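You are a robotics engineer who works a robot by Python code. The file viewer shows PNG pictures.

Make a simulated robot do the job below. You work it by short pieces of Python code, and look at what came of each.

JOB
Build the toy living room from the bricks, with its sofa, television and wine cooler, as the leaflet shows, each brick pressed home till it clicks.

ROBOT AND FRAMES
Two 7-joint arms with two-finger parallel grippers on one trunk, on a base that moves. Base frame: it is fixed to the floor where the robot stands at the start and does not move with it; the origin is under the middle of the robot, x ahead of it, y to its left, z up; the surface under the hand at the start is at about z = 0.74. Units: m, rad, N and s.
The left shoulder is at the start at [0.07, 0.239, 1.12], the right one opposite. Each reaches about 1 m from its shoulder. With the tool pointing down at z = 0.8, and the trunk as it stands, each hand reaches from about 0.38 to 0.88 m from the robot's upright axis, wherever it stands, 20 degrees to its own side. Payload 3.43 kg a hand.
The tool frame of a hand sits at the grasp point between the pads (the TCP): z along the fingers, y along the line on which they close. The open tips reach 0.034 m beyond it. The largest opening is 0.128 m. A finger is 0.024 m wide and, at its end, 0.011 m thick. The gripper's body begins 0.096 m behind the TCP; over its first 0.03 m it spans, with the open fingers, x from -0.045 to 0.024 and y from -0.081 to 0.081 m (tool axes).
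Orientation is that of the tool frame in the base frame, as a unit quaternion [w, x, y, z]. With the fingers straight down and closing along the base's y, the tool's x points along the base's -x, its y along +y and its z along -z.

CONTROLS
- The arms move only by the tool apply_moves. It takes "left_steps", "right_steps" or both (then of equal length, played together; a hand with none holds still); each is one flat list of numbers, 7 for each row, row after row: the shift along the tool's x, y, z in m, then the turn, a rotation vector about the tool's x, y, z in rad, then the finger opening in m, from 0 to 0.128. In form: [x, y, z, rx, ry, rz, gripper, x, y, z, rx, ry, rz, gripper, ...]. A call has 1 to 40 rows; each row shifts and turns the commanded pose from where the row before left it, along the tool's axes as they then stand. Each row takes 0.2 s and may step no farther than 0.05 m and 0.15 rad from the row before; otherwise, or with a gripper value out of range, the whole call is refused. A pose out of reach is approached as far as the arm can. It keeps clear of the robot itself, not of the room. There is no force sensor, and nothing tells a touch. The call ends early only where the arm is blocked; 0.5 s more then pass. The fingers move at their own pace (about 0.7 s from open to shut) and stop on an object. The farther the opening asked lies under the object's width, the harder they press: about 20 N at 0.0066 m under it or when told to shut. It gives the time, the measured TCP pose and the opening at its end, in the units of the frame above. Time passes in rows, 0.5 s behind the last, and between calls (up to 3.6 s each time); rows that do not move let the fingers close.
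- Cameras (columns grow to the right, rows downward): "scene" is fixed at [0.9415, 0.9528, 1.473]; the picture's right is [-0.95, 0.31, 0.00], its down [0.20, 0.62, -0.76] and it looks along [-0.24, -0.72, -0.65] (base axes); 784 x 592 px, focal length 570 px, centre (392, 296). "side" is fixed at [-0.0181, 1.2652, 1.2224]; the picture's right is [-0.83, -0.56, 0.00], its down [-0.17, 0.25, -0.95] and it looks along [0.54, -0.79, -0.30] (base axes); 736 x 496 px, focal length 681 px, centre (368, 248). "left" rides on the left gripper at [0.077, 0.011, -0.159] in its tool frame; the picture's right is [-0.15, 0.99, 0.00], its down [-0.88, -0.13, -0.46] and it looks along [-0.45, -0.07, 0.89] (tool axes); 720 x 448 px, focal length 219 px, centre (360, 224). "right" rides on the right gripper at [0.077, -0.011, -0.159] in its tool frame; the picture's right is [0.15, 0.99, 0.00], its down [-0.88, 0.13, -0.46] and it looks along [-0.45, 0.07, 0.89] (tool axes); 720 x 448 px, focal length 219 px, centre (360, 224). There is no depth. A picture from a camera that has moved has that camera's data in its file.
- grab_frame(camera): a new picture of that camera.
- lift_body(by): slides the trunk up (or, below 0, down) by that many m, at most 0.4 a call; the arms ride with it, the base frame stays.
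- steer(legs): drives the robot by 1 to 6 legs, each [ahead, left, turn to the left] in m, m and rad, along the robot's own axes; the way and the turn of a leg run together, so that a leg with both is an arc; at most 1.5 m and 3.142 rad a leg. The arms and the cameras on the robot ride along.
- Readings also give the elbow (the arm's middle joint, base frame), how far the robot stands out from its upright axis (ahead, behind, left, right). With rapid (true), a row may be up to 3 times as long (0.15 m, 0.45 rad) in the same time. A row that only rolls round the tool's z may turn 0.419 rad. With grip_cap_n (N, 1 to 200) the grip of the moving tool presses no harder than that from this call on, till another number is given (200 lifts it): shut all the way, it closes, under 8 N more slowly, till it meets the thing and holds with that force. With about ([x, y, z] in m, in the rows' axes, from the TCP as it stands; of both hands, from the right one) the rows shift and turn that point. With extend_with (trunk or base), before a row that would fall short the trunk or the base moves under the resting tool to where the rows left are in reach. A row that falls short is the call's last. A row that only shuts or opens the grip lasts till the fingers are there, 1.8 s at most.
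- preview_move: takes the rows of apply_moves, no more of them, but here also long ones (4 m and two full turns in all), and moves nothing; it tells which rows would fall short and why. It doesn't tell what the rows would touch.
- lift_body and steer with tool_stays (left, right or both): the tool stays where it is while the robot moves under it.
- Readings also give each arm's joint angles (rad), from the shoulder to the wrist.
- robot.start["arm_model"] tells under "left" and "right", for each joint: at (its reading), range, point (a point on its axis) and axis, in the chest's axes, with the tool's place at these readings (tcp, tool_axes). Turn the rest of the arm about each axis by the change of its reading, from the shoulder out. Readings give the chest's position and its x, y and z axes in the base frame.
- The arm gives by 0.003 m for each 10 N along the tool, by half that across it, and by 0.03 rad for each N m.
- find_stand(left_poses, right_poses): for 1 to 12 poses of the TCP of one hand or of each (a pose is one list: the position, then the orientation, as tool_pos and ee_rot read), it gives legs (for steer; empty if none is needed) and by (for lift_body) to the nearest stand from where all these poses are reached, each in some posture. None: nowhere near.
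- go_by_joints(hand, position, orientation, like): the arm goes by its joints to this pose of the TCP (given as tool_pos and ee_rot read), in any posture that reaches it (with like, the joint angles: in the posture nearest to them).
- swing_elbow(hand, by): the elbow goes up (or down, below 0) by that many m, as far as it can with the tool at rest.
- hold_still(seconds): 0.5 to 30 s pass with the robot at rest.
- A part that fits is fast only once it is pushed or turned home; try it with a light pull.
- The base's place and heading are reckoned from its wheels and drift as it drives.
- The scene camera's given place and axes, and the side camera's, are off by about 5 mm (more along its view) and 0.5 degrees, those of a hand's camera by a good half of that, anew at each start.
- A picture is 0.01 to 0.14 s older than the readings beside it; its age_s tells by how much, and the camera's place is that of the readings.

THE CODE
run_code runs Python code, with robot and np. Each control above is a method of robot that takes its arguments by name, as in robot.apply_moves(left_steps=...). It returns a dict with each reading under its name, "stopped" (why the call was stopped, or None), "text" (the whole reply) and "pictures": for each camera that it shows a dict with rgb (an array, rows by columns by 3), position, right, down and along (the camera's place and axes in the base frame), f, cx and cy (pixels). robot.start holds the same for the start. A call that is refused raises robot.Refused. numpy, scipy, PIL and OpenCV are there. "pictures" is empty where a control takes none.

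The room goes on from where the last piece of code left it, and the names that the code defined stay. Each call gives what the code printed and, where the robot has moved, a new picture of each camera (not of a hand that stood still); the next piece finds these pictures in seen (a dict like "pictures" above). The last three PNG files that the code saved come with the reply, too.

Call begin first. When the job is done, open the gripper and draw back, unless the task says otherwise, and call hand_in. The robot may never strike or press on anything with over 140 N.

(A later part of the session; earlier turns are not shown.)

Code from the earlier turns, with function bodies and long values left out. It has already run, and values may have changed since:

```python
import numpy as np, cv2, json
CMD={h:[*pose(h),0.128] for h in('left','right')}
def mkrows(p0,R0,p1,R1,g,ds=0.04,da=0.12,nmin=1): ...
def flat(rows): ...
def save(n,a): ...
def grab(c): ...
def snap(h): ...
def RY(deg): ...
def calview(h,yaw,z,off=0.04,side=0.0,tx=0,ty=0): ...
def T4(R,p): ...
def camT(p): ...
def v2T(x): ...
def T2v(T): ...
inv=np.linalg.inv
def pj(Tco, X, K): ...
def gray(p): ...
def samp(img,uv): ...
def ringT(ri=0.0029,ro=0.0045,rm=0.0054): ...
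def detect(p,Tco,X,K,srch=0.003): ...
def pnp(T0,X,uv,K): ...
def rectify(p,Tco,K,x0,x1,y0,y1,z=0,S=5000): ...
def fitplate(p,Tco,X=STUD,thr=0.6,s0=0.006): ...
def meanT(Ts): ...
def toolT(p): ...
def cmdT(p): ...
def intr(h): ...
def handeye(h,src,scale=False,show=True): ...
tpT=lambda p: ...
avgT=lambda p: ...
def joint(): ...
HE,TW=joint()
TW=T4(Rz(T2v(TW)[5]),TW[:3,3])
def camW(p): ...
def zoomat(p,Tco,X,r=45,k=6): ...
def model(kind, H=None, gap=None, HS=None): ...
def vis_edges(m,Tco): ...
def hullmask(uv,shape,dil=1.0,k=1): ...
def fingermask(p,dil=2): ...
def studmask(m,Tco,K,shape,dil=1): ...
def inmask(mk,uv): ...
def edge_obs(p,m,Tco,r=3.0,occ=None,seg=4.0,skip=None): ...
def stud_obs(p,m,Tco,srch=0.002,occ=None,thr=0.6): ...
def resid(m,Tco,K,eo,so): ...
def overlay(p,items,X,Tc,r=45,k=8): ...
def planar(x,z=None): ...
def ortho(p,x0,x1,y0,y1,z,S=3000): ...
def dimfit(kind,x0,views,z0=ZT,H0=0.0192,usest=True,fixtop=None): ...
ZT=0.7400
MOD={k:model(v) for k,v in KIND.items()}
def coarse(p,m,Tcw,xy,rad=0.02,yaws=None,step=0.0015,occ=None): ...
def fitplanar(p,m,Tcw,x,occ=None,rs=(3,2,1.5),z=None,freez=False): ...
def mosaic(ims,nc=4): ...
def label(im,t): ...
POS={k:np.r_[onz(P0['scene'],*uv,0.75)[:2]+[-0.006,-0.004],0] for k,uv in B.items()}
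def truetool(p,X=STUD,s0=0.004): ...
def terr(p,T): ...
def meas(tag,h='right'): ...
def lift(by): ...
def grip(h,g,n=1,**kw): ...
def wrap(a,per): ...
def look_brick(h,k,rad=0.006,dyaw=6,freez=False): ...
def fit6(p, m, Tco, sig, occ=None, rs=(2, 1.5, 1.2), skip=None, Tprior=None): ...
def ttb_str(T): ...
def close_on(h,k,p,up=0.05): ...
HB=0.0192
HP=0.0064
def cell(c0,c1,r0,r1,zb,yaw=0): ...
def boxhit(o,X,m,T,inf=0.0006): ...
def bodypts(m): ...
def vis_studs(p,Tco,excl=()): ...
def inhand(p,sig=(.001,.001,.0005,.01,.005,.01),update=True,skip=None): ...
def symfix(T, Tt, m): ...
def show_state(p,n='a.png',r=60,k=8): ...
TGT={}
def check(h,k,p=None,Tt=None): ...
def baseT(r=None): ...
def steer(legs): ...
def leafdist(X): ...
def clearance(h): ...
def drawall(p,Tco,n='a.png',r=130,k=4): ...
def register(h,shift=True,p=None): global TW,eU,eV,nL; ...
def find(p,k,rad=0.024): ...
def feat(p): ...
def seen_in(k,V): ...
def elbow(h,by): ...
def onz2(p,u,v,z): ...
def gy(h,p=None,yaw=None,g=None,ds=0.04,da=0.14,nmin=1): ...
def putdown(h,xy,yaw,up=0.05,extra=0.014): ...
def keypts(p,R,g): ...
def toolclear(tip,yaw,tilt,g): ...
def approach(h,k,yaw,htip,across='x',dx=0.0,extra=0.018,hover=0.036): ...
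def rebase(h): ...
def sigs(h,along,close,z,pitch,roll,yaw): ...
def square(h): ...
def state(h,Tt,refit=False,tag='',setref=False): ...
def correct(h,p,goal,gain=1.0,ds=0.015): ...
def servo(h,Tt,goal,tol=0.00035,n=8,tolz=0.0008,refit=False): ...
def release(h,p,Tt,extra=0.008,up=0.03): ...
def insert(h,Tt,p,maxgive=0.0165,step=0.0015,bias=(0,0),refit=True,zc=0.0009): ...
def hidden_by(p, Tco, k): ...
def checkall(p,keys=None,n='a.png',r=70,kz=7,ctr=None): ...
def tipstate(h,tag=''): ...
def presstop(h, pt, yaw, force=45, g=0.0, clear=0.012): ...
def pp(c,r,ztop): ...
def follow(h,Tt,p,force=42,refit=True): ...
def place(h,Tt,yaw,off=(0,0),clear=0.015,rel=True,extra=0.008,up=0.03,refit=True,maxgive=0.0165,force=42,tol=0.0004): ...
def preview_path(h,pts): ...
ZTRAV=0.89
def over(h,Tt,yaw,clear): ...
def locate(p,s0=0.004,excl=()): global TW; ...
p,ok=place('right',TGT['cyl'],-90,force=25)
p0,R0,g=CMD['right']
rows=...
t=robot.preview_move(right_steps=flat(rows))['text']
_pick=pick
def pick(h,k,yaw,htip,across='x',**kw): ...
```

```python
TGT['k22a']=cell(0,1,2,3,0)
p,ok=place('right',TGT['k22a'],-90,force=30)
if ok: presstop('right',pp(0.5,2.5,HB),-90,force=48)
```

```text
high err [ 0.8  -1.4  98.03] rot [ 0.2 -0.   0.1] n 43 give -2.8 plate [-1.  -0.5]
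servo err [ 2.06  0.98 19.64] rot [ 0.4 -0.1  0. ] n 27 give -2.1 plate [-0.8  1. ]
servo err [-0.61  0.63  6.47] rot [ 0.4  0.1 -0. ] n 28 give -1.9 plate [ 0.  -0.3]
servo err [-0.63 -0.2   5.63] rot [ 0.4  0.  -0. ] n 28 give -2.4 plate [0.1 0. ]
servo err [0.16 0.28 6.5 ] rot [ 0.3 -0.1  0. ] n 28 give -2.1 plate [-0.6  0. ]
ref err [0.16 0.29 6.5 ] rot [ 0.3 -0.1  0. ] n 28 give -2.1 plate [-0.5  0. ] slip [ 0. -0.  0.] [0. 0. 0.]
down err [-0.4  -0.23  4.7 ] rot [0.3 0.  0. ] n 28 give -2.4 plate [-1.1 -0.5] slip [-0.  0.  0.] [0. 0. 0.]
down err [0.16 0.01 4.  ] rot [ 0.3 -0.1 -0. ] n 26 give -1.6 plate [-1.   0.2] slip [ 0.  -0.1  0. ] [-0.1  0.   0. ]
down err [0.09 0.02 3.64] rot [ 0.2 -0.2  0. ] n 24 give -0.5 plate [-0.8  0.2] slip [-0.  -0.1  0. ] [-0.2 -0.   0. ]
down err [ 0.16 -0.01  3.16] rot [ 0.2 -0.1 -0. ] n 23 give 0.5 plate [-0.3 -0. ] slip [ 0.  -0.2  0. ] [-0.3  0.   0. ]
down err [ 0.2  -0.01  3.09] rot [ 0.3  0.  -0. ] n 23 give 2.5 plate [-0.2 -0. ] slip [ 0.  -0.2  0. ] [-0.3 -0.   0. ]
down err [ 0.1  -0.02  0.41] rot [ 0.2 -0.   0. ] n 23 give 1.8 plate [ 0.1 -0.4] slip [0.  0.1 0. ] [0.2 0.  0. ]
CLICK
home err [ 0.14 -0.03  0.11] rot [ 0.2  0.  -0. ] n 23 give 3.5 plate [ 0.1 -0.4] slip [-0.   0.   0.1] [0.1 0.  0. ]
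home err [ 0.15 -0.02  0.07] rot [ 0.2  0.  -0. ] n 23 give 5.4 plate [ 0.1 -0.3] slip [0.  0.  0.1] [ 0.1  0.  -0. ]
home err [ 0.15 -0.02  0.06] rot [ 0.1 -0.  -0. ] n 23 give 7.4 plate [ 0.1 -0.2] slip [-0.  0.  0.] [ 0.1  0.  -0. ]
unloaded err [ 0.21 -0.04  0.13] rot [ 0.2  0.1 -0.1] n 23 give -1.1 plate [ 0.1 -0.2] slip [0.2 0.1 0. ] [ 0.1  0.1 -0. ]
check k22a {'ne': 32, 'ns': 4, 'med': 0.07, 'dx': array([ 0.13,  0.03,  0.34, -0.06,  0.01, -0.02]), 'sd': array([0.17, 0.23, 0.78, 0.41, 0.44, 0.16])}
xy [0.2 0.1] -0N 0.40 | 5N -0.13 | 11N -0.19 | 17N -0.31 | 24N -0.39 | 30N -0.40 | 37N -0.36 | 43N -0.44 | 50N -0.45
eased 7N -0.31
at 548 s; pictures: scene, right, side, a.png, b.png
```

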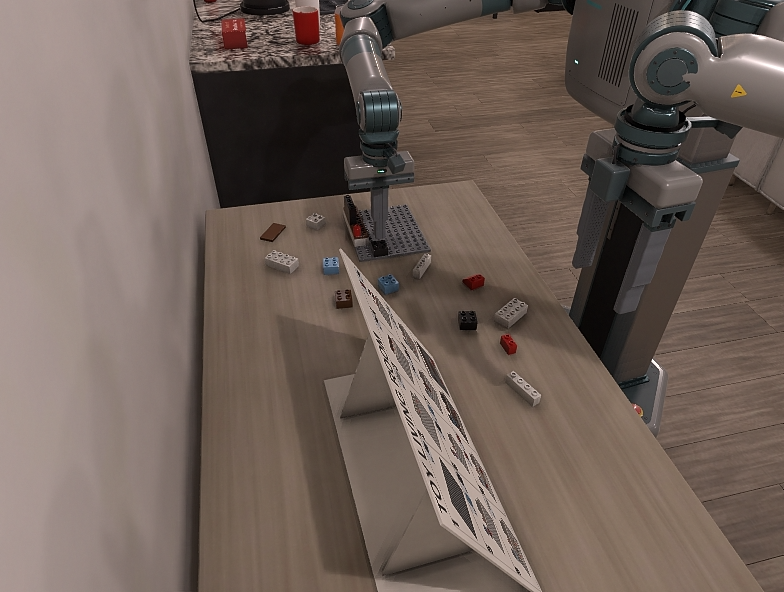

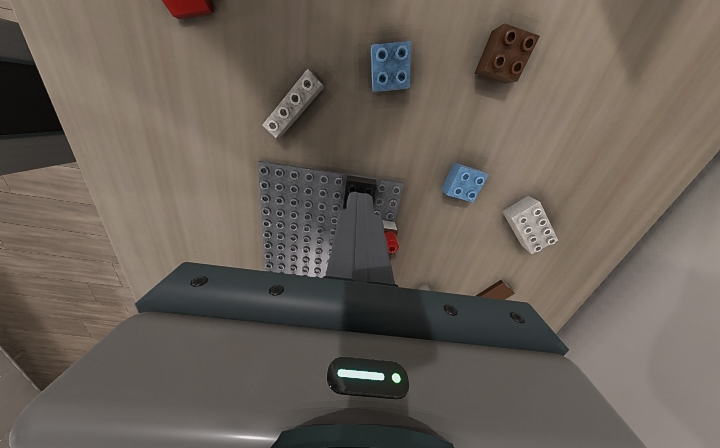

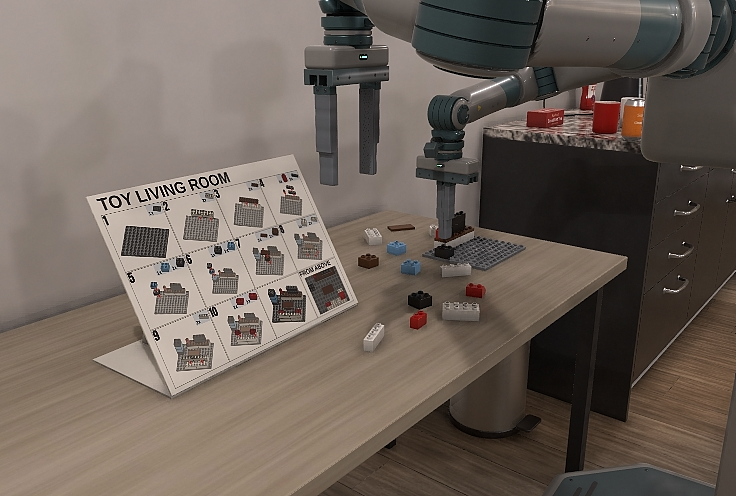

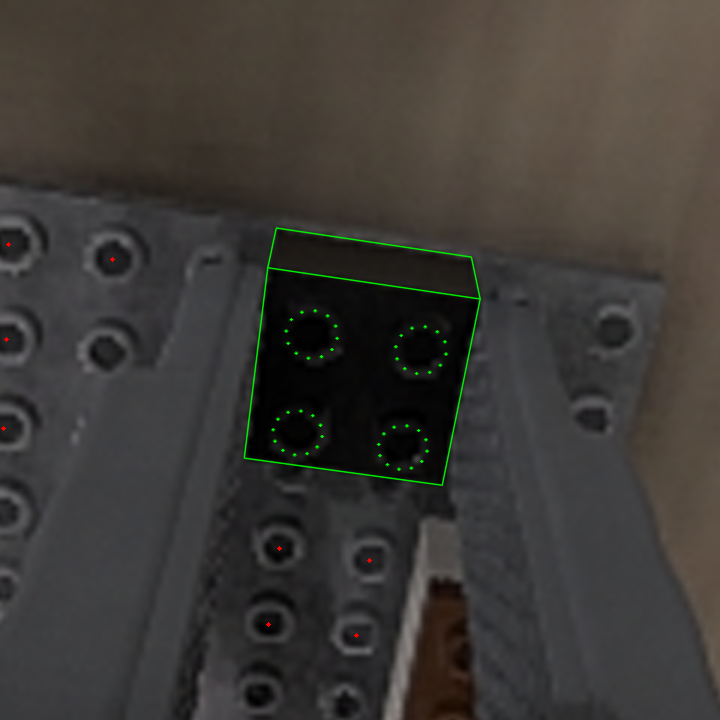

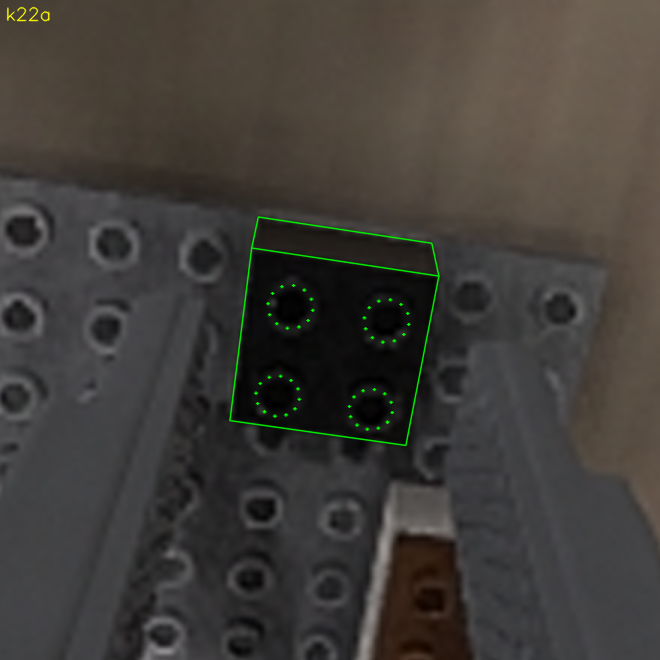

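```python
p=pick('right','bl2',10,0.008,travel=ZTRAV)
import shutil; shutil.copy('a.png','c.png')
TGT['bl2']=cell(0,1,2,3,HB)
p,ok=place('right',TGT['bl2'],0,force=30)
if ok: presstop('right',pp(0.5,2.5,2*HB),0,force=48)
```

```text
bl2 it 0 d [ 0.4 -0.5  4.8] dyaw -0.33 {'ne': 36, 'ns': 4, 'med': 0.16}
bl2 it 1 d [  0.6   0.5 -27. ] dyaw -0.32 {'ne': 34, 'ns': 4, 'med': 0.12}
bl2 it 2 d [ 0.5  0.3 -3.4] dyaw 0.16 {'ne': 37, 'ns': 4, 'med': 0.13}
bl2 it 3 d [-1.1  0.6  0.7] dyaw 0.01 {'ne': 39, 'ns': 4, 'med': 0.14}
bl2 it 4 d [ 0.3  0.1 -0.6] dyaw 0.02 {'ne': 36, 'ns': 4, 'med': 0.13}
before pos [-0.33  0.09 42.58] yaw -90.02 tilt(x,y) [ 0.28 -0.13]
grip 0.0304
{'ne': 23, 'ns': 4, 'med': 0.15, 'dx': array([ 0.02, -0.07, -0.11,  0.  ,  0.  , -0.  ]), 'sd': array([0.1 , 0.14, 0.28, 0.22, 0.11, 0.11])} pos [-0.26 -0.22 42.68] yaw -90.00 tilt(x,y) [ 0.29 -0.  ]
high err [ 1.35  0.7  78.46] rot [-0.1 -0.4 -0.1] n 99 give -3.2 plate [-0.4 -0.5]
servo err [ 0.39 -0.13 20.61] rot [-0.1 -0.4 -0.1] n 96 give -1.6 plate [ 0.4 -0.2]
servo err [-0.23 -1.09  6.47] rot [-0.2 -0.4 -0.1] n 96 give -1.4 plate [ 0.5 -1. ]
servo err [-0.35 -0.99  6.4 ] rot [-0.1 -0.4 -0.1] n 97 give -1.2 plate [ 0.5 -0.8]
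servo err [ 0.4  -0.37  5.61] rot [-0.2 -0.3 -0.1] n 97 give -1.8 plate [-0.2 -0.3]
ref err [ 0.4  -0.37  5.6 ] rot [-0.2 -0.4 -0.1] n 97 give -1.8 plate [-0.2 -0.3] slip [-0.  0. -0.] [-0. -0.  0.]
down err [0.03 0.37 4.28] rot [-0.2 -0.4 -0.1] n 97 give -1.6 plate [-0.  -0.4] slip [ 0.   0.1 -0.1] [0.1 0.  0. ]
down err [ 0.03 -0.19  3.52] rot [-0.2 -0.4 -0.2] n 97 give -0.8 plate [-0.3  0.4] slip [ 0.   0.1 -0.2] [0.1 0.  0. ]
down err [ 0.01 -0.17  3.41] rot [-0.2 -0.5 -0.2] n 97 give 0.5 plate [-0.2  0.3] slip [-0.   0.1 -0.1] [ 0.2 -0.   0. ]
down err [ 0.01 -0.16  2.89] rot [-0.2 -0.5 -0.2] n 97 give 2.0 plate [-0.2 -0.1] slip [ 0.   0.1 -0.1] [0.1 0.  0. ]
down err [ 0.07 -0.17  0.32] rot [-0.2 -0.4 -0.2] n 97 give 1.5 plate [-0.8  0.5] slip [ 0.1  0.1 -0.2] [0.1 0.  0. ]
CLICK
home err [ 0.06 -0.17  0.31] rot [-0.2 -0.4 -0.2] n 97 give 3.4 plate [-0.7  0.4] slip [ 0.1  0.1 -0.1] [ 0.1  0.  -0. ]
home err [ 0.07 -0.18  0.25] rot [-0.1 -0.4 -0.2] n 97 give 5.4 plate [0.1 0.1] slip [ 0.   0.1 -0.1] [ 0.2 -0.   0. ]
home err [ 0.07 -0.18  0.27] rot [-0.  -0.4 -0.2] n 97 give 7.4 plate [0.1 0.1] slip [ 0.   0.1 -0.1] [0.1 0.  0. ]
unloaded err [ 0.08 -0.19  0.23] rot [-0.1 -0.4 -0.2] n 97 give -0.8 plate [0.  0.2] slip [-0.   0.  -0.1] [ 0.2 -0.   0. ]
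check bl2 {'ne': 34, 'ns': 4, 'med': 0.14, 'dx': array([ 0.01, -0.13,  0.05, -0.01, -0.22, -0.  ]), 'sd': array([0.23, 0.17, 0.73, 0.44, 0.47, 0.16])}
xy [0.5 0.5] 0N 0.66 | 6N 0.31 | 12N 0.28 | 19N 0.26 | 25N 0.22 | 32N 0.18 | 39N 0.17 | 45N 0.16
eased 7N 0.27
at 582 s; pictures: scene, right, side, c.png, a.png, b.png
```

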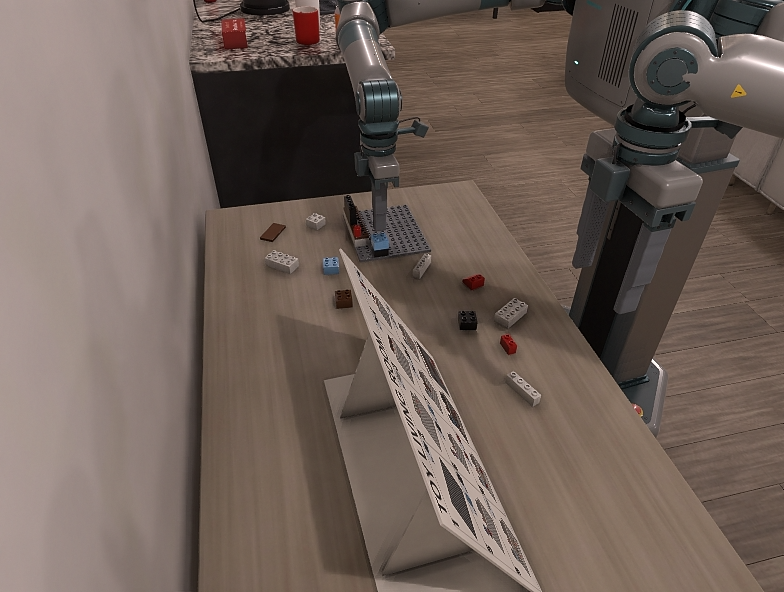

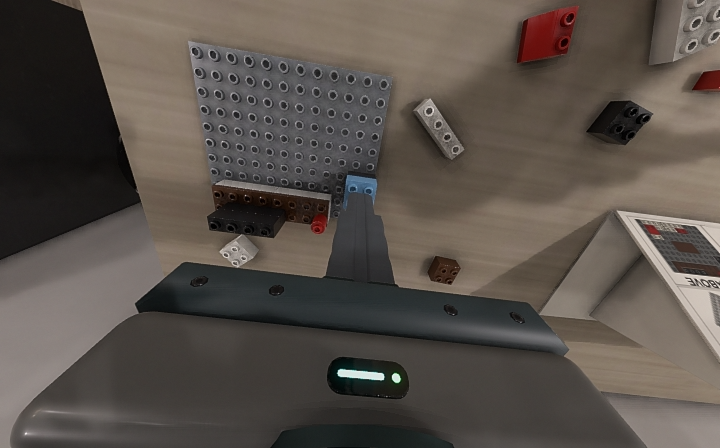

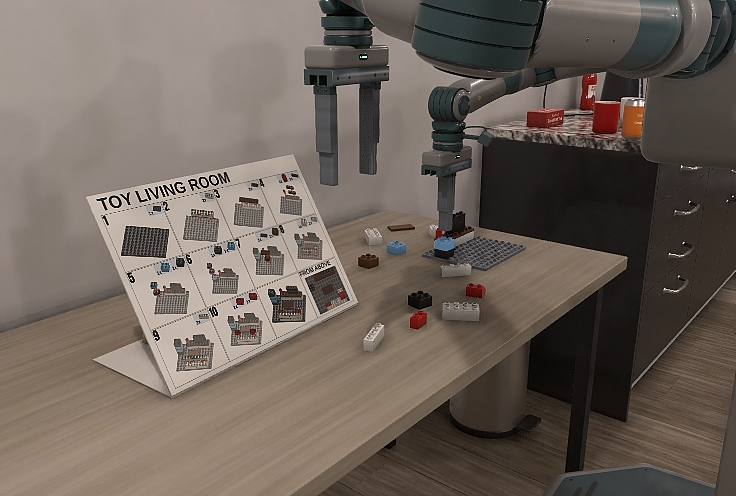

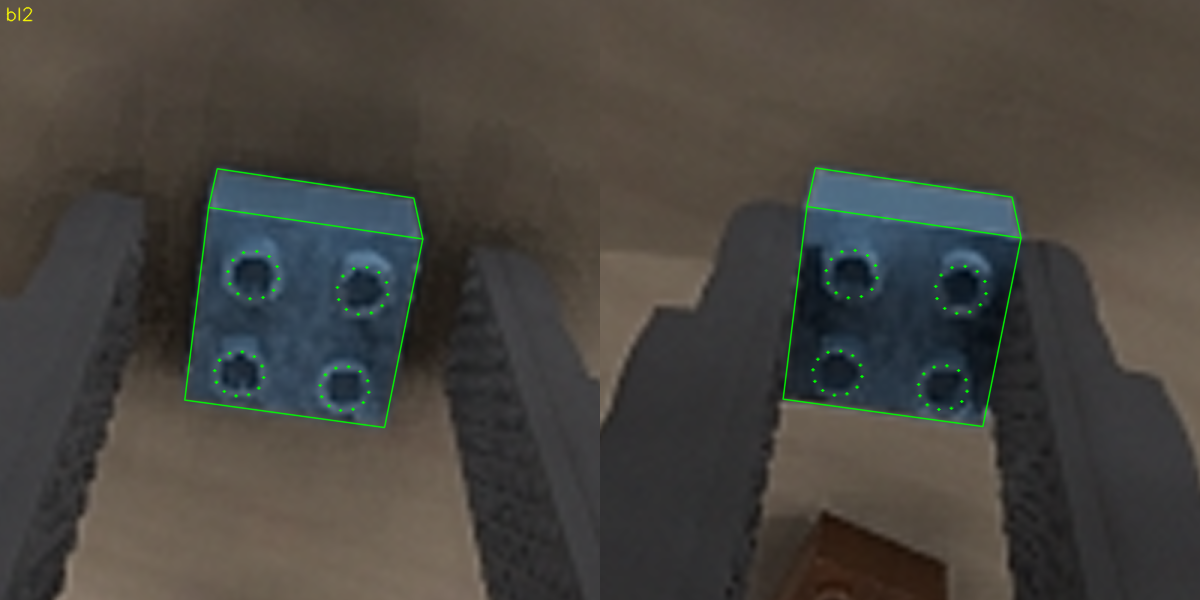

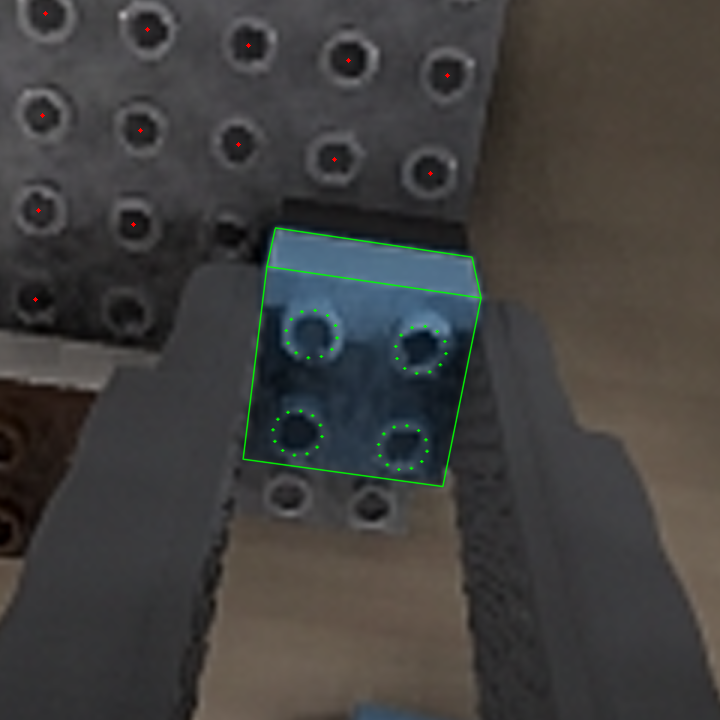

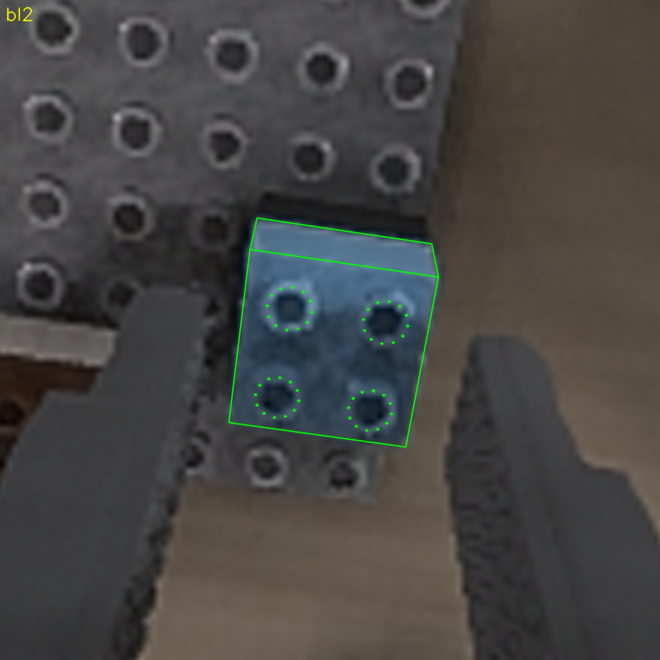

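```python
p=pick('right','bl1',-10.4,0.008,travel=ZTRAV); shutil.copy('a.png','c.png')
TGT['bl1']=cell(0,1,2,3,2*HB)
p,ok=place('right',TGT['bl1'],0,force=30)
if ok: presstop('right',pp(0.5,2.5,3*HB),0,force=48)
```

```text
bl1 it 0 d [0.2 0.2 3.6] dyaw 0.21 {'ne': 35, 'ns': 4, 'med': 0.13}
bl1 it 1 d [  0.1   0.1 -25. ] dyaw -0.2 {'ne': 34, 'ns': 4, 'med': 0.11}
bl1 it 2 d [ 0.1  0.2 -3.1] dyaw 0.19 {'ne': 37, 'ns': 4, 'med': 0.15}
bl1 it 3 d [ 0.6  0.1 -1.8] dyaw 0.34 {'ne': 36, 'ns': 4, 'med': 0.16}
bl1 it 4 d [ 0.2 -0.8  0.2] dyaw -0.42 {'ne': 38, 'ns': 4, 'med': 0.14}
bl1 it 5 d [-0.1  0.4  0.3] dyaw -0.19 {'ne': 39, 'ns': 4, 'med': 0.14}
before pos [ 0.12  0.4  41.68] yaw -89.82 tilt(x,y) [ 0.04 -0.26]
grip 0.0306
{'ne': 22, 'ns': 3, 'med': 0.1, 'dx': array([-0.07, -0.16, -0.05, -0.02, -0.01, -0.  ]), 'sd': array([0.1 , 0.14, 0.28, 0.22, 0.11, 0.11])} pos [ 0.28 -0.13 41.72] yaw -90.00 tilt(x,y) [0.02 0.01]
high err [ 1.65 -1.29 59.64] rot [-0.1 -0.2 -0. ] n 101 give -3.8 plate [0.6 0.4]
servo err [-0.93  0.83 19.61] rot [-0.1 -0.2 -0. ] n 98 give -3.2 plate [0.2 0.2]
servo err [-0.17 -0.2   7.05] rot [-0.1 -0.3 -0. ] n 96 give -2.4 plate [-0.4 -0.3]
servo err [ 0.17 -0.27  6.22] rot [-0.1 -0.3 -0. ] n 98 give -2.3 plate [0.4 0.2]
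ref err [ 0.17 -0.26  6.22] rot [-0.1 -0.3 -0. ] n 98 give -2.3 plate [0.3 0.2] slip [0. 0. 0.] [-0. -0.  0.]
down err [ 0.15 -0.1   5.05] rot [-0.1 -0.3  0. ] n 97 give -2.0 plate [ 0.2 -0.7] slip [ 0.   0.1 -0. ] [ 0.1  0.  -0. ]
down err [ 0.14 -0.1   4.98] rot [-0.2 -0.3  0. ] n 97 give -0.6 plate [ 0.1 -0.6] slip [ 0.   0.1 -0. ] [ 0.1  0.  -0. ]
down err [ 0.13 -0.09  4.81] rot [-0.2 -0.4  0. ] n 97 give 0.8 plate [ 0.1 -0.5] slip [0.  0.1 0. ] [ 0.1  0.  -0. ]
down err [ 0.16 -0.04  4.26] rot [-0.2 -0.4 -0. ] n 98 give 2.2 plate [ 0.2 -0.2] slip [0.  0.1 0. ] [ 0.2  0.  -0. ]
sits on top
at 601 s; pictures: scene, right, side, c.png, a.png
```

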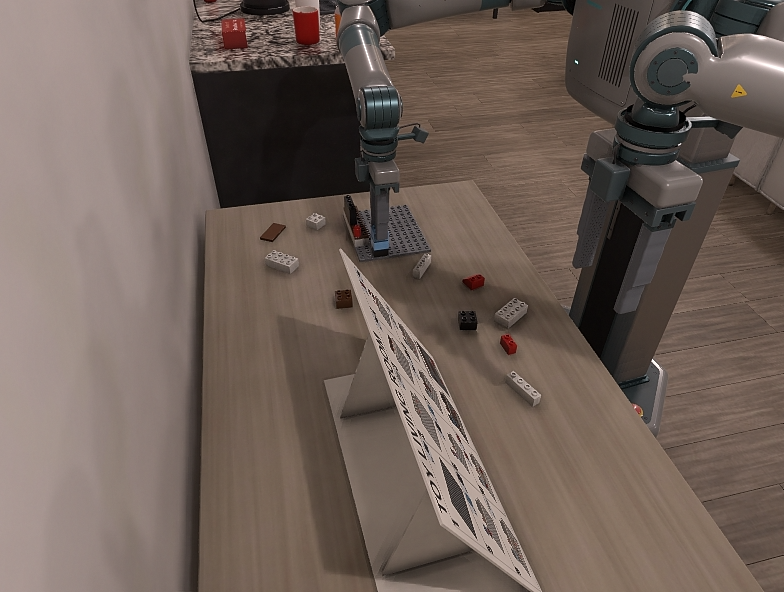

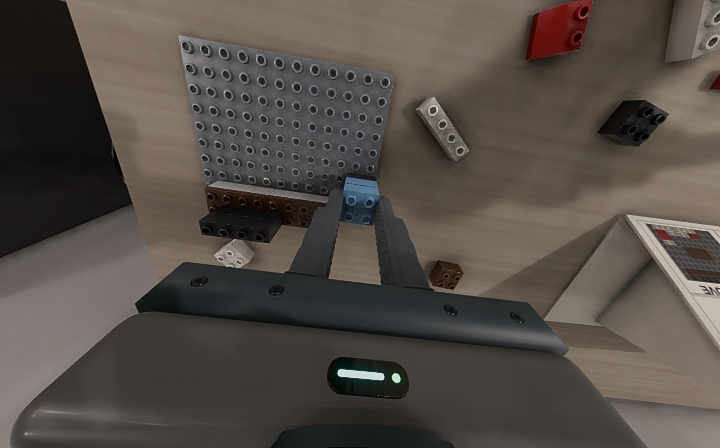

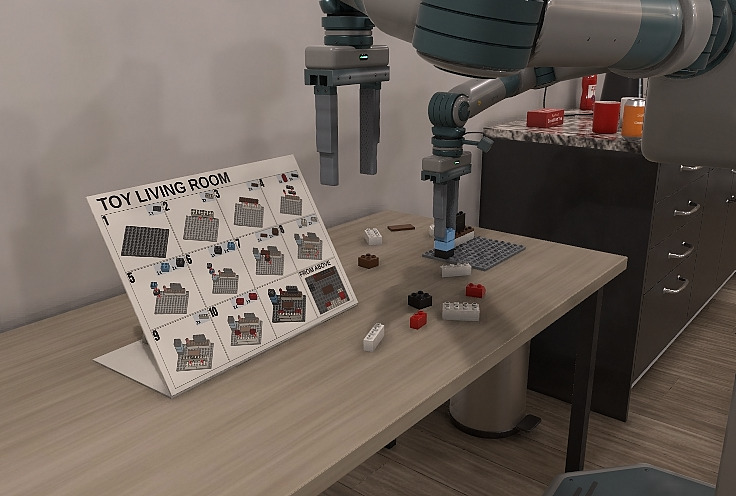

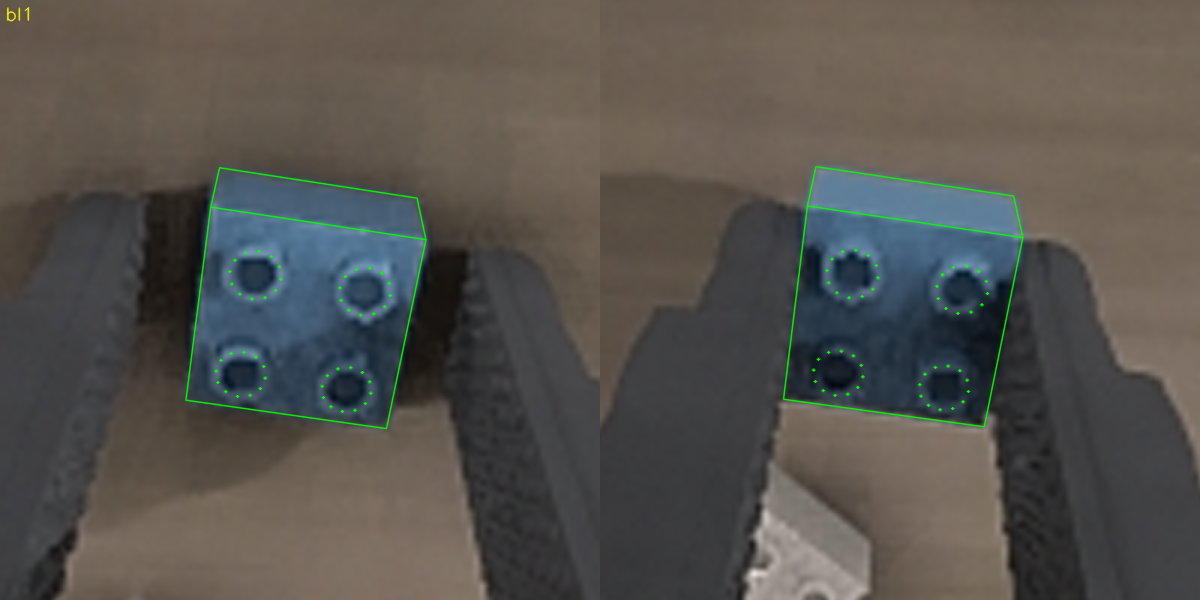

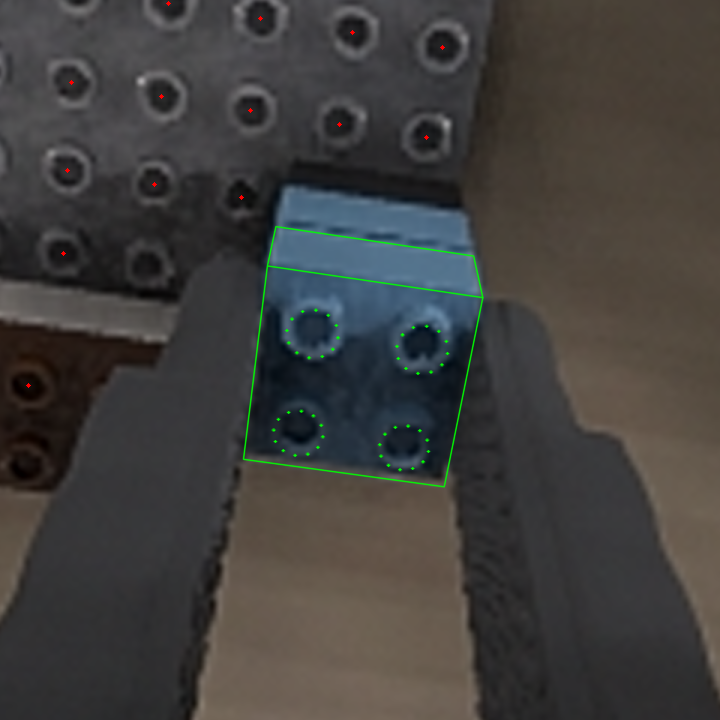

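```python
h='right';Tt=TGT['bl1'];g0=p['g0']
Tcb,inf=inhand(p,(.002,.002,.003,.004,.004,.004),False); print(inf,ttb_str(HE[h]@Tcb))
for i in range(2):
    gy(h,CMD[h][0]+[0,0,-0.002]); p=state(h,Tt,True,tag='down'); p['g0']=g0
show_state(p,'a.png',60,6)
```

```text
{'ne': 23, 'ns': 4, 'med': 0.1, 'dx': array([-0.1 ,  0.75, -3.52,  0.04, -0.01,  0.01]), 'sd': array([0.15, 0.36, 0.9 , 0.22, 0.23, 0.21])} pos [-0.47 -0.04 45.24] yaw -90.01 tilt(x,y) [0.06 0.02]
down err [ 0.14 -0.06  1.73] rot [-0.3 -0.4  0. ] n 97 give 1.7 plate [-0.1  0.3] slip [ 0.  -0.1  0. ] [-0.2  0.   0. ]
down err [ 0.15 -0.04  1.69] rot [-0.3 -0.3 -0. ] n 97 give 3.6 plate [-0.1  0.2] slip [ 0.  -0.1  0. ] [-0.1  0.   0. ]
at 601 s; pictures: scene, side, a.png
```

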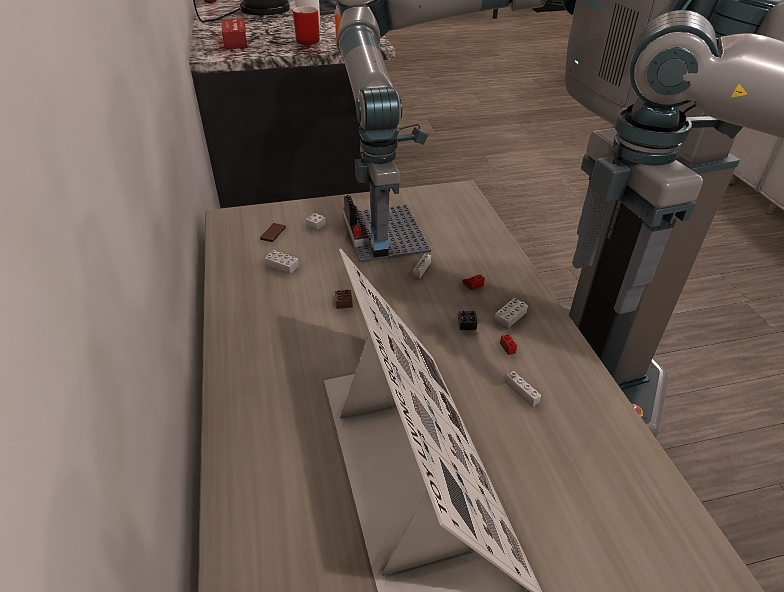

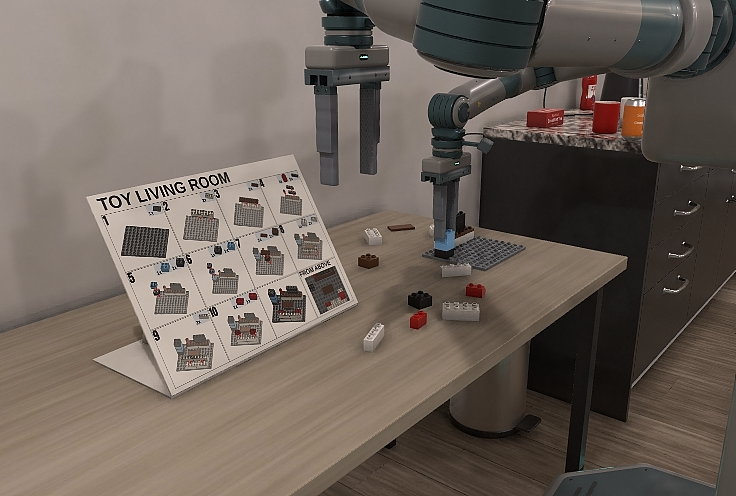

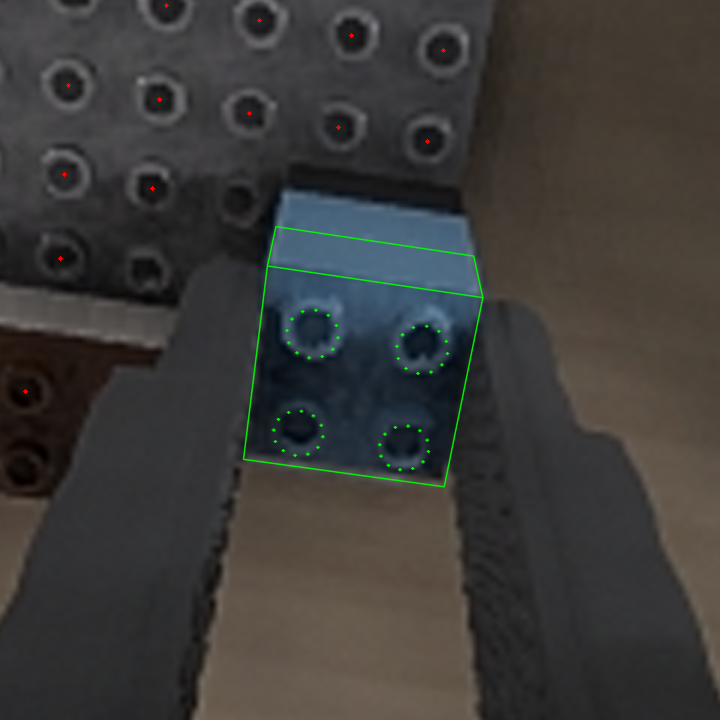

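```python
p=follow(h,Tt,p,30); q=release(h,p,Tt); save('b.png',q['ov'])
presstop('right',pp(0.5,2.5,3*HB),0,force=48)
print(POS['k22b'][:2],np.degrees(POS['k22b'][2]))
```

```text
home err [ 0.18 -0.05  1.69] rot [-0.2 -0.2 -0. ] n 96 give 5.6 plate [ 0.1 -0.4] slip [ 0.  -0.1  0. ] [-0.2  0.   0. ]
home err [ 0.19 -0.06  1.64] rot [-0.1 -0.3 -0. ] n 96 give 7.6 plate [ 0.1 -0.3] slip [ 0.  -0.1  0.1] [-0.2 -0.   0. ]
unloaded err [ 0.19 -0.1   1.59] rot [-0.2 -0.3 -0. ] n 98 give -1.4 plate [-0.6  0.4] slip [ 0.  -0.1  0.1] [-0.2  0.   0. ]
check bl1 {'ne': 29, 'ns': 4, 'med': 0.16, 'dx': array([-0.01, -0.1 , -0.02, -0.06, -0.12,  0.02]), 'sd': array([0.26, 0.17, 0.76, 0.44, 0.5 , 0.16])}
xy [-0.4  0.1] 0N 0.96 | 5N 0.42 | 12N 0.32 | 18N 0.23 | 25N 0.22 | 31N 0.14 | 38N 0.12 | 44N 0.14 | 51N 0.11
eased 7N 0.26
[0.5568 0.2568] 74.10276325920341
at 615 s; pictures: scene, right, side, b.png
```

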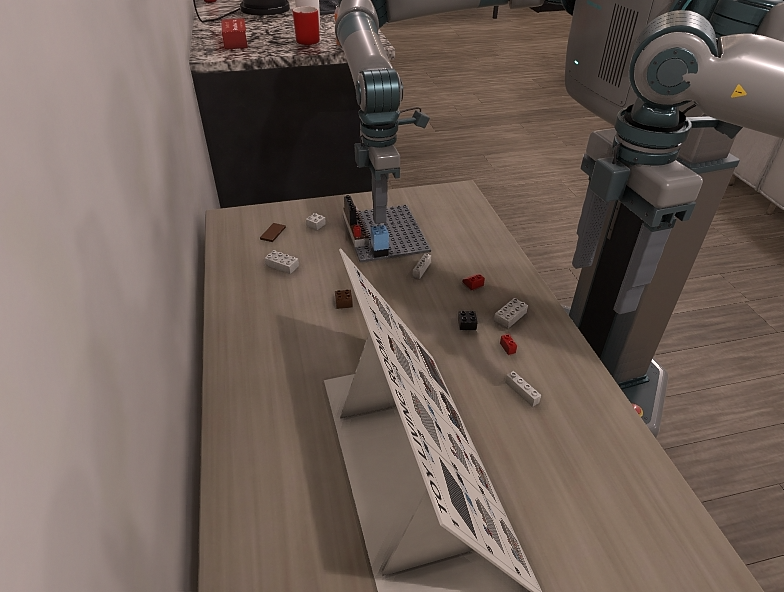

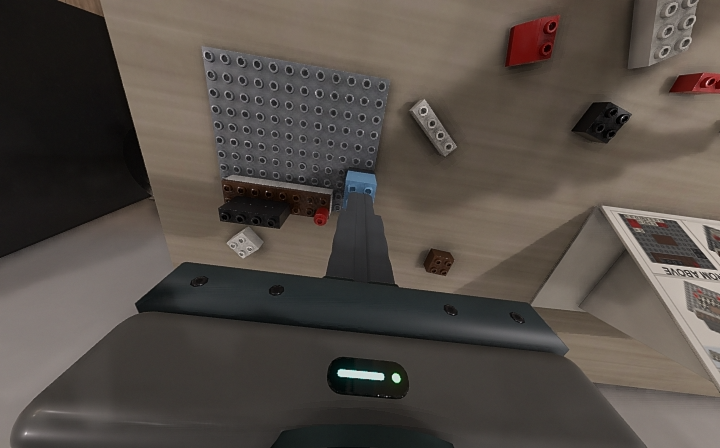

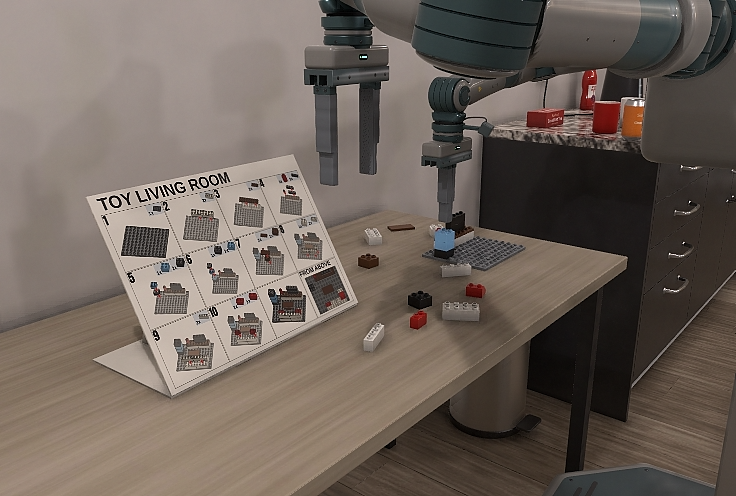

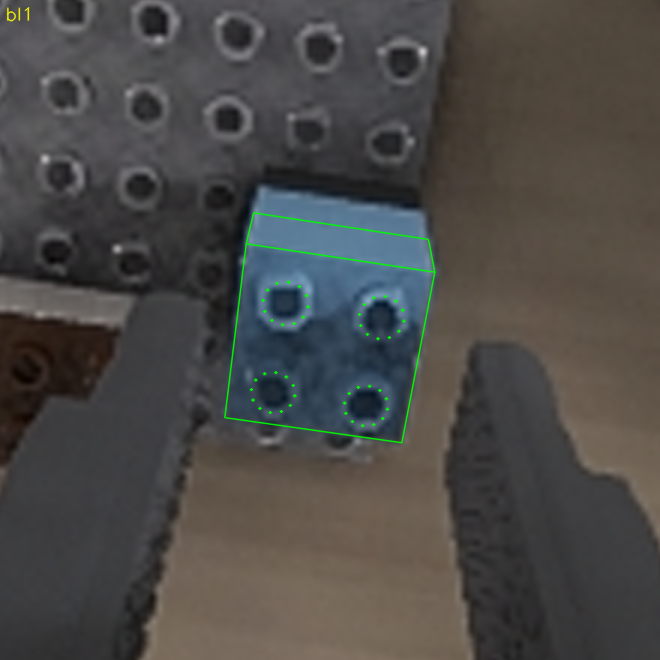

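```python
def look_brick(h,k,rad=0.006,dyaw=6,freez=False):
    p=snap(h)
    try:
        T0=inv(camW(p))@TW
        if len(vis_studs(p,T0))>=30:
            Tco=locate(p); m_=np.r_[POS[k][:2],ZT,1]
            dz=(inv(TW)@np.r_[0,0,ZT,1])[2]-(inv(Tco)@inv(camW(p))@m_)[2]   # table level seen from the plate
            if abs(dz)<0.003 and p['n']>=25:
                p['tp']=p['tp']-[0,0,dz]; p['position']=np.array(p['position'])-[0,0,dz]; p['zfix']=round(-dz*1000,2)
    except AssertionError: pass
    Tcw=inv(camW(p)); occ=fingermask(p); m=MOD[k]; x=POS[k]
    if rad>0:
        yaws=None if dyaw is None else (np.array([x[2]]) if m['t']=='round' else x[2]+np.radians(np.arange(-dyaw,dyaw+.1,2)))
        x,sc=coarse(p,m,Tcw,x[:2],rad,yaws,0.001 if rad<0.012 else 0.0015,occ)
    x,inf=fitplanar(p,m,Tcw,x,occ,freez=freez); POS[k]=x[:3]; inf['zfix']=p.get('zfix')
    T=planar(x,ZT+(x[3] if freez else 0))
    p['ov']=label(overlay(p,[(m,Tcw@T,(0,255,0))],[0,0,0.01],Tcw@T,50,6),k); p['Tb']=T; p['inf']=inf
    return p
def insert(h,Tt,p,maxgive=0.0165,step=0.0015,bias=(0,0),refit=True,zc=0.0009):
    if refit: p=state(h,Tt,True,tag='ref',setref=True)
    g0=p['give']
    for i in range(24):
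        z=p['e_'][2]; gv=p['give']-g0
        d=-TW[:3,:3]@np.r_[p['e_'][:2]-bias,0]*(0.5 if z>0.0042 and gv<0.0015 else 0)
        gy(h,CMD[h][0]+d+[0,0,-(step if gv<0.002 else 0.002)]); p=state(h,Tt,refit,tag='down'); p['g0']=g0
        z1=p['e_'][2]; gv1=p['give']-g0
        if refit and (p['slip'][2]>0.0018 or abs(p['slip'][3:5]).max()>0.04): print('slip'); return p,False
        if (z1<zc and gv1>0.0012) or (gv>0.002 and z-z1>0.002 and z1<0.002): print('CLICK'); return p,True
        if z1>0.0042 and gv1>0.006: print('sits on top'); return p,False
        if gv1>maxgive: print('max give'); return p,False
    return p,False
ZTRAV=0.895
p=pick('right','k22b',-15.9,0.008,travel=ZTRAV); shutil.copy('a.png','c.png'); clearance('right')
TGT['k22b']=cell(0,1,2,3,3*HB)
p,ok=place('right',TGT['k22b'],0,force=30)
if ok: presstop('right',pp(0.5,2.5,4*HB),0,force=48)
```

```text
k22b it 0 d [-0.4 -0.1  3.2] dyaw 0.07 {'ne': 34, 'ns': 1, 'med': 0.05, 'zfix': np.float64(-0.69)}
k22b it 1 d [  0.3   0.1 -26.8] dyaw 0.0 {'ne': 35, 'ns': 0, 'med': 0.06, 'zfix': np.float64(0.44)}
k22b it 2 d [ 0.2 -0.7 -2.5] dyaw -0.05 {'ne': 37, 'ns': 1, 'med': 0.06, 'zfix': None}
k22b it 3 d [ 0.1  0.  -0.8] dyaw 0.19 {'ne': 32, 'ns': 2, 'med': 0.07, 'zfix': None}
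before pos [-0.16  0.11 42.77] yaw -90.19 tilt(x,y) [ 0.2  -0.26]
grip 0.0304
{'ne': 22, 'ns': 0, 'med': 0.06, 'dx': array([-0.01,  0.65,  0.1 , -0.03, -0.  ,  0.  ]), 'sd': array([0.13, 0.15, 0.29, 0.22, 0.11, 0.11])} pos [-0.8  -0.19 42.67] yaw -90.00 tilt(x,y) [0.17 0.  ]
right elbow [ 0.5804 -0.0813  1.1305] clear {'upper': 0.405, 'fore': 0.195, 'hand': 0.129, 'pts': 0.098}
high err [ 0.32 -2.23 46.14] rot [ 0.1 -0.1  0.1] n 97 give -2.2 plate [-0.2  0.9]
servo err [-0.04  1.26 19.  ] rot [ 0.1 -0.1  0.1] n 99 give -2.2 plate [-0.4 -0.1]
servo err [0.24 1.34 6.43] rot [ 0.1 -0.1  0.1] n 98 give -1.9 plate [-0.3  0.3]
servo err [0.03 0.05 6.5 ] rot [ 0.1 -0.1  0.1] n 97 give -1.6 plate [-0.2 -0.3]
ref err [0.03 0.05 6.51] rot [ 0.1 -0.1  0.1] n 97 give -1.6 plate [-0.1 -0.3] slip [-0.  0.  0.] [-0.  0.  0.]
down err [ 0.45 -0.22  5.67] rot [ 0.  -0.1  0.1] n 98 give -1.0 plate [0.4 0.5] slip [-0.  0.  0.] [-0. -0. -0.]
down err [0.04 0.04 3.39] rot [ 0.1 -0.1  0.1] n 98 give -1.8 plate [-0.4 -0. ] slip [-0.  -0.1 -0.1] [-0.3 -0.  -0. ]
down err [ 0.38 -0.01  2.71] rot [ 0.1 -0.1  0.1] n 98 give -0.9 plate [-0.1  0.3] slip [-0.  -0.1 -0.1] [-0.3  0.  -0. ]
down err [0.38 0.02 2.46] rot [ 0.1 -0.2  0.1] n 98 give 0.3 plate [-0.1  0.2] slip [-0.  -0.2 -0.1] [-0.3  0.  -0. ]
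down err [0.43 0.04 2.07] rot [ 0.  -0.1  0.1] n 98 give 1.4 plate [-0.1  0.2] slip [-0.  -0.2 -0.2] [-0.4  0.  -0. ]
down err [0.43 0.09 0.02] rot [ 0.  -0.2  0.1] n 98 give 1.4 plate [ 0.3 -0. ] slip [-0.  -0.1 -0. ] [-0.1 -0.   0. ]
CLICK
home err [ 0.37  0.15 -0.8 ] rot [-0.1 -0.3  0. ] n 98 give 2.6 plate [ 0.2 -0.1] slip [-0.   0.   0.1] [ 0.1  0.  -0. ]
home err [ 0.46  0.08 -0.96] rot [-0.1 -0.4  0. ] n 98 give 4.4 plate [ 0.1 -0.1] slip [-0.  0.  0.] [ 0. -0. -0.]
home err [ 0.43  0.08 -0.92] rot [-0.1 -0.4  0.1] n 98 give 6.4 plate [ 0.1 -0. ] slip [-0.1  0.   0. ] [ 0.1 -0.  -0. ]
home err [ 0.47  0.11 -0.97] rot [-0.1 -0.4  0.1] n 98 give 8.4 plate [ 0.1 -0. ] slip [-0.  0.  0.] [ 0.1 -0.  -0. ]
unloaded err [ 0.52 -0.02 -0.93] rot [ 0.  -0.3  0.1] n 98 give -0.6 plate [ 0.2 -0.5] slip [-0.  0.  0.] [ 0.  0. -0.]
check k22b {'ne': 35, 'ns': 1, 'med': 0.08, 'dx': array([ 0.14, -0.02,  0.48,  0.03, -0.05, -0.01]), 'sd': array([0.23, 0.17, 0.72, 0.49, 0.49, 0.16])}
xy [-0.1  0.4] -0N 0.76 | 5N 0.35 | 11N 0.33 | 18N 0.41 | 25N 0.43 | 32N 0.38 | 38N 0.37 | 45N 0.32 | 51N 0.30
eased 7N 0.31
at 649 s; pictures: scene, right, side, c.png, a.png, b.png
```

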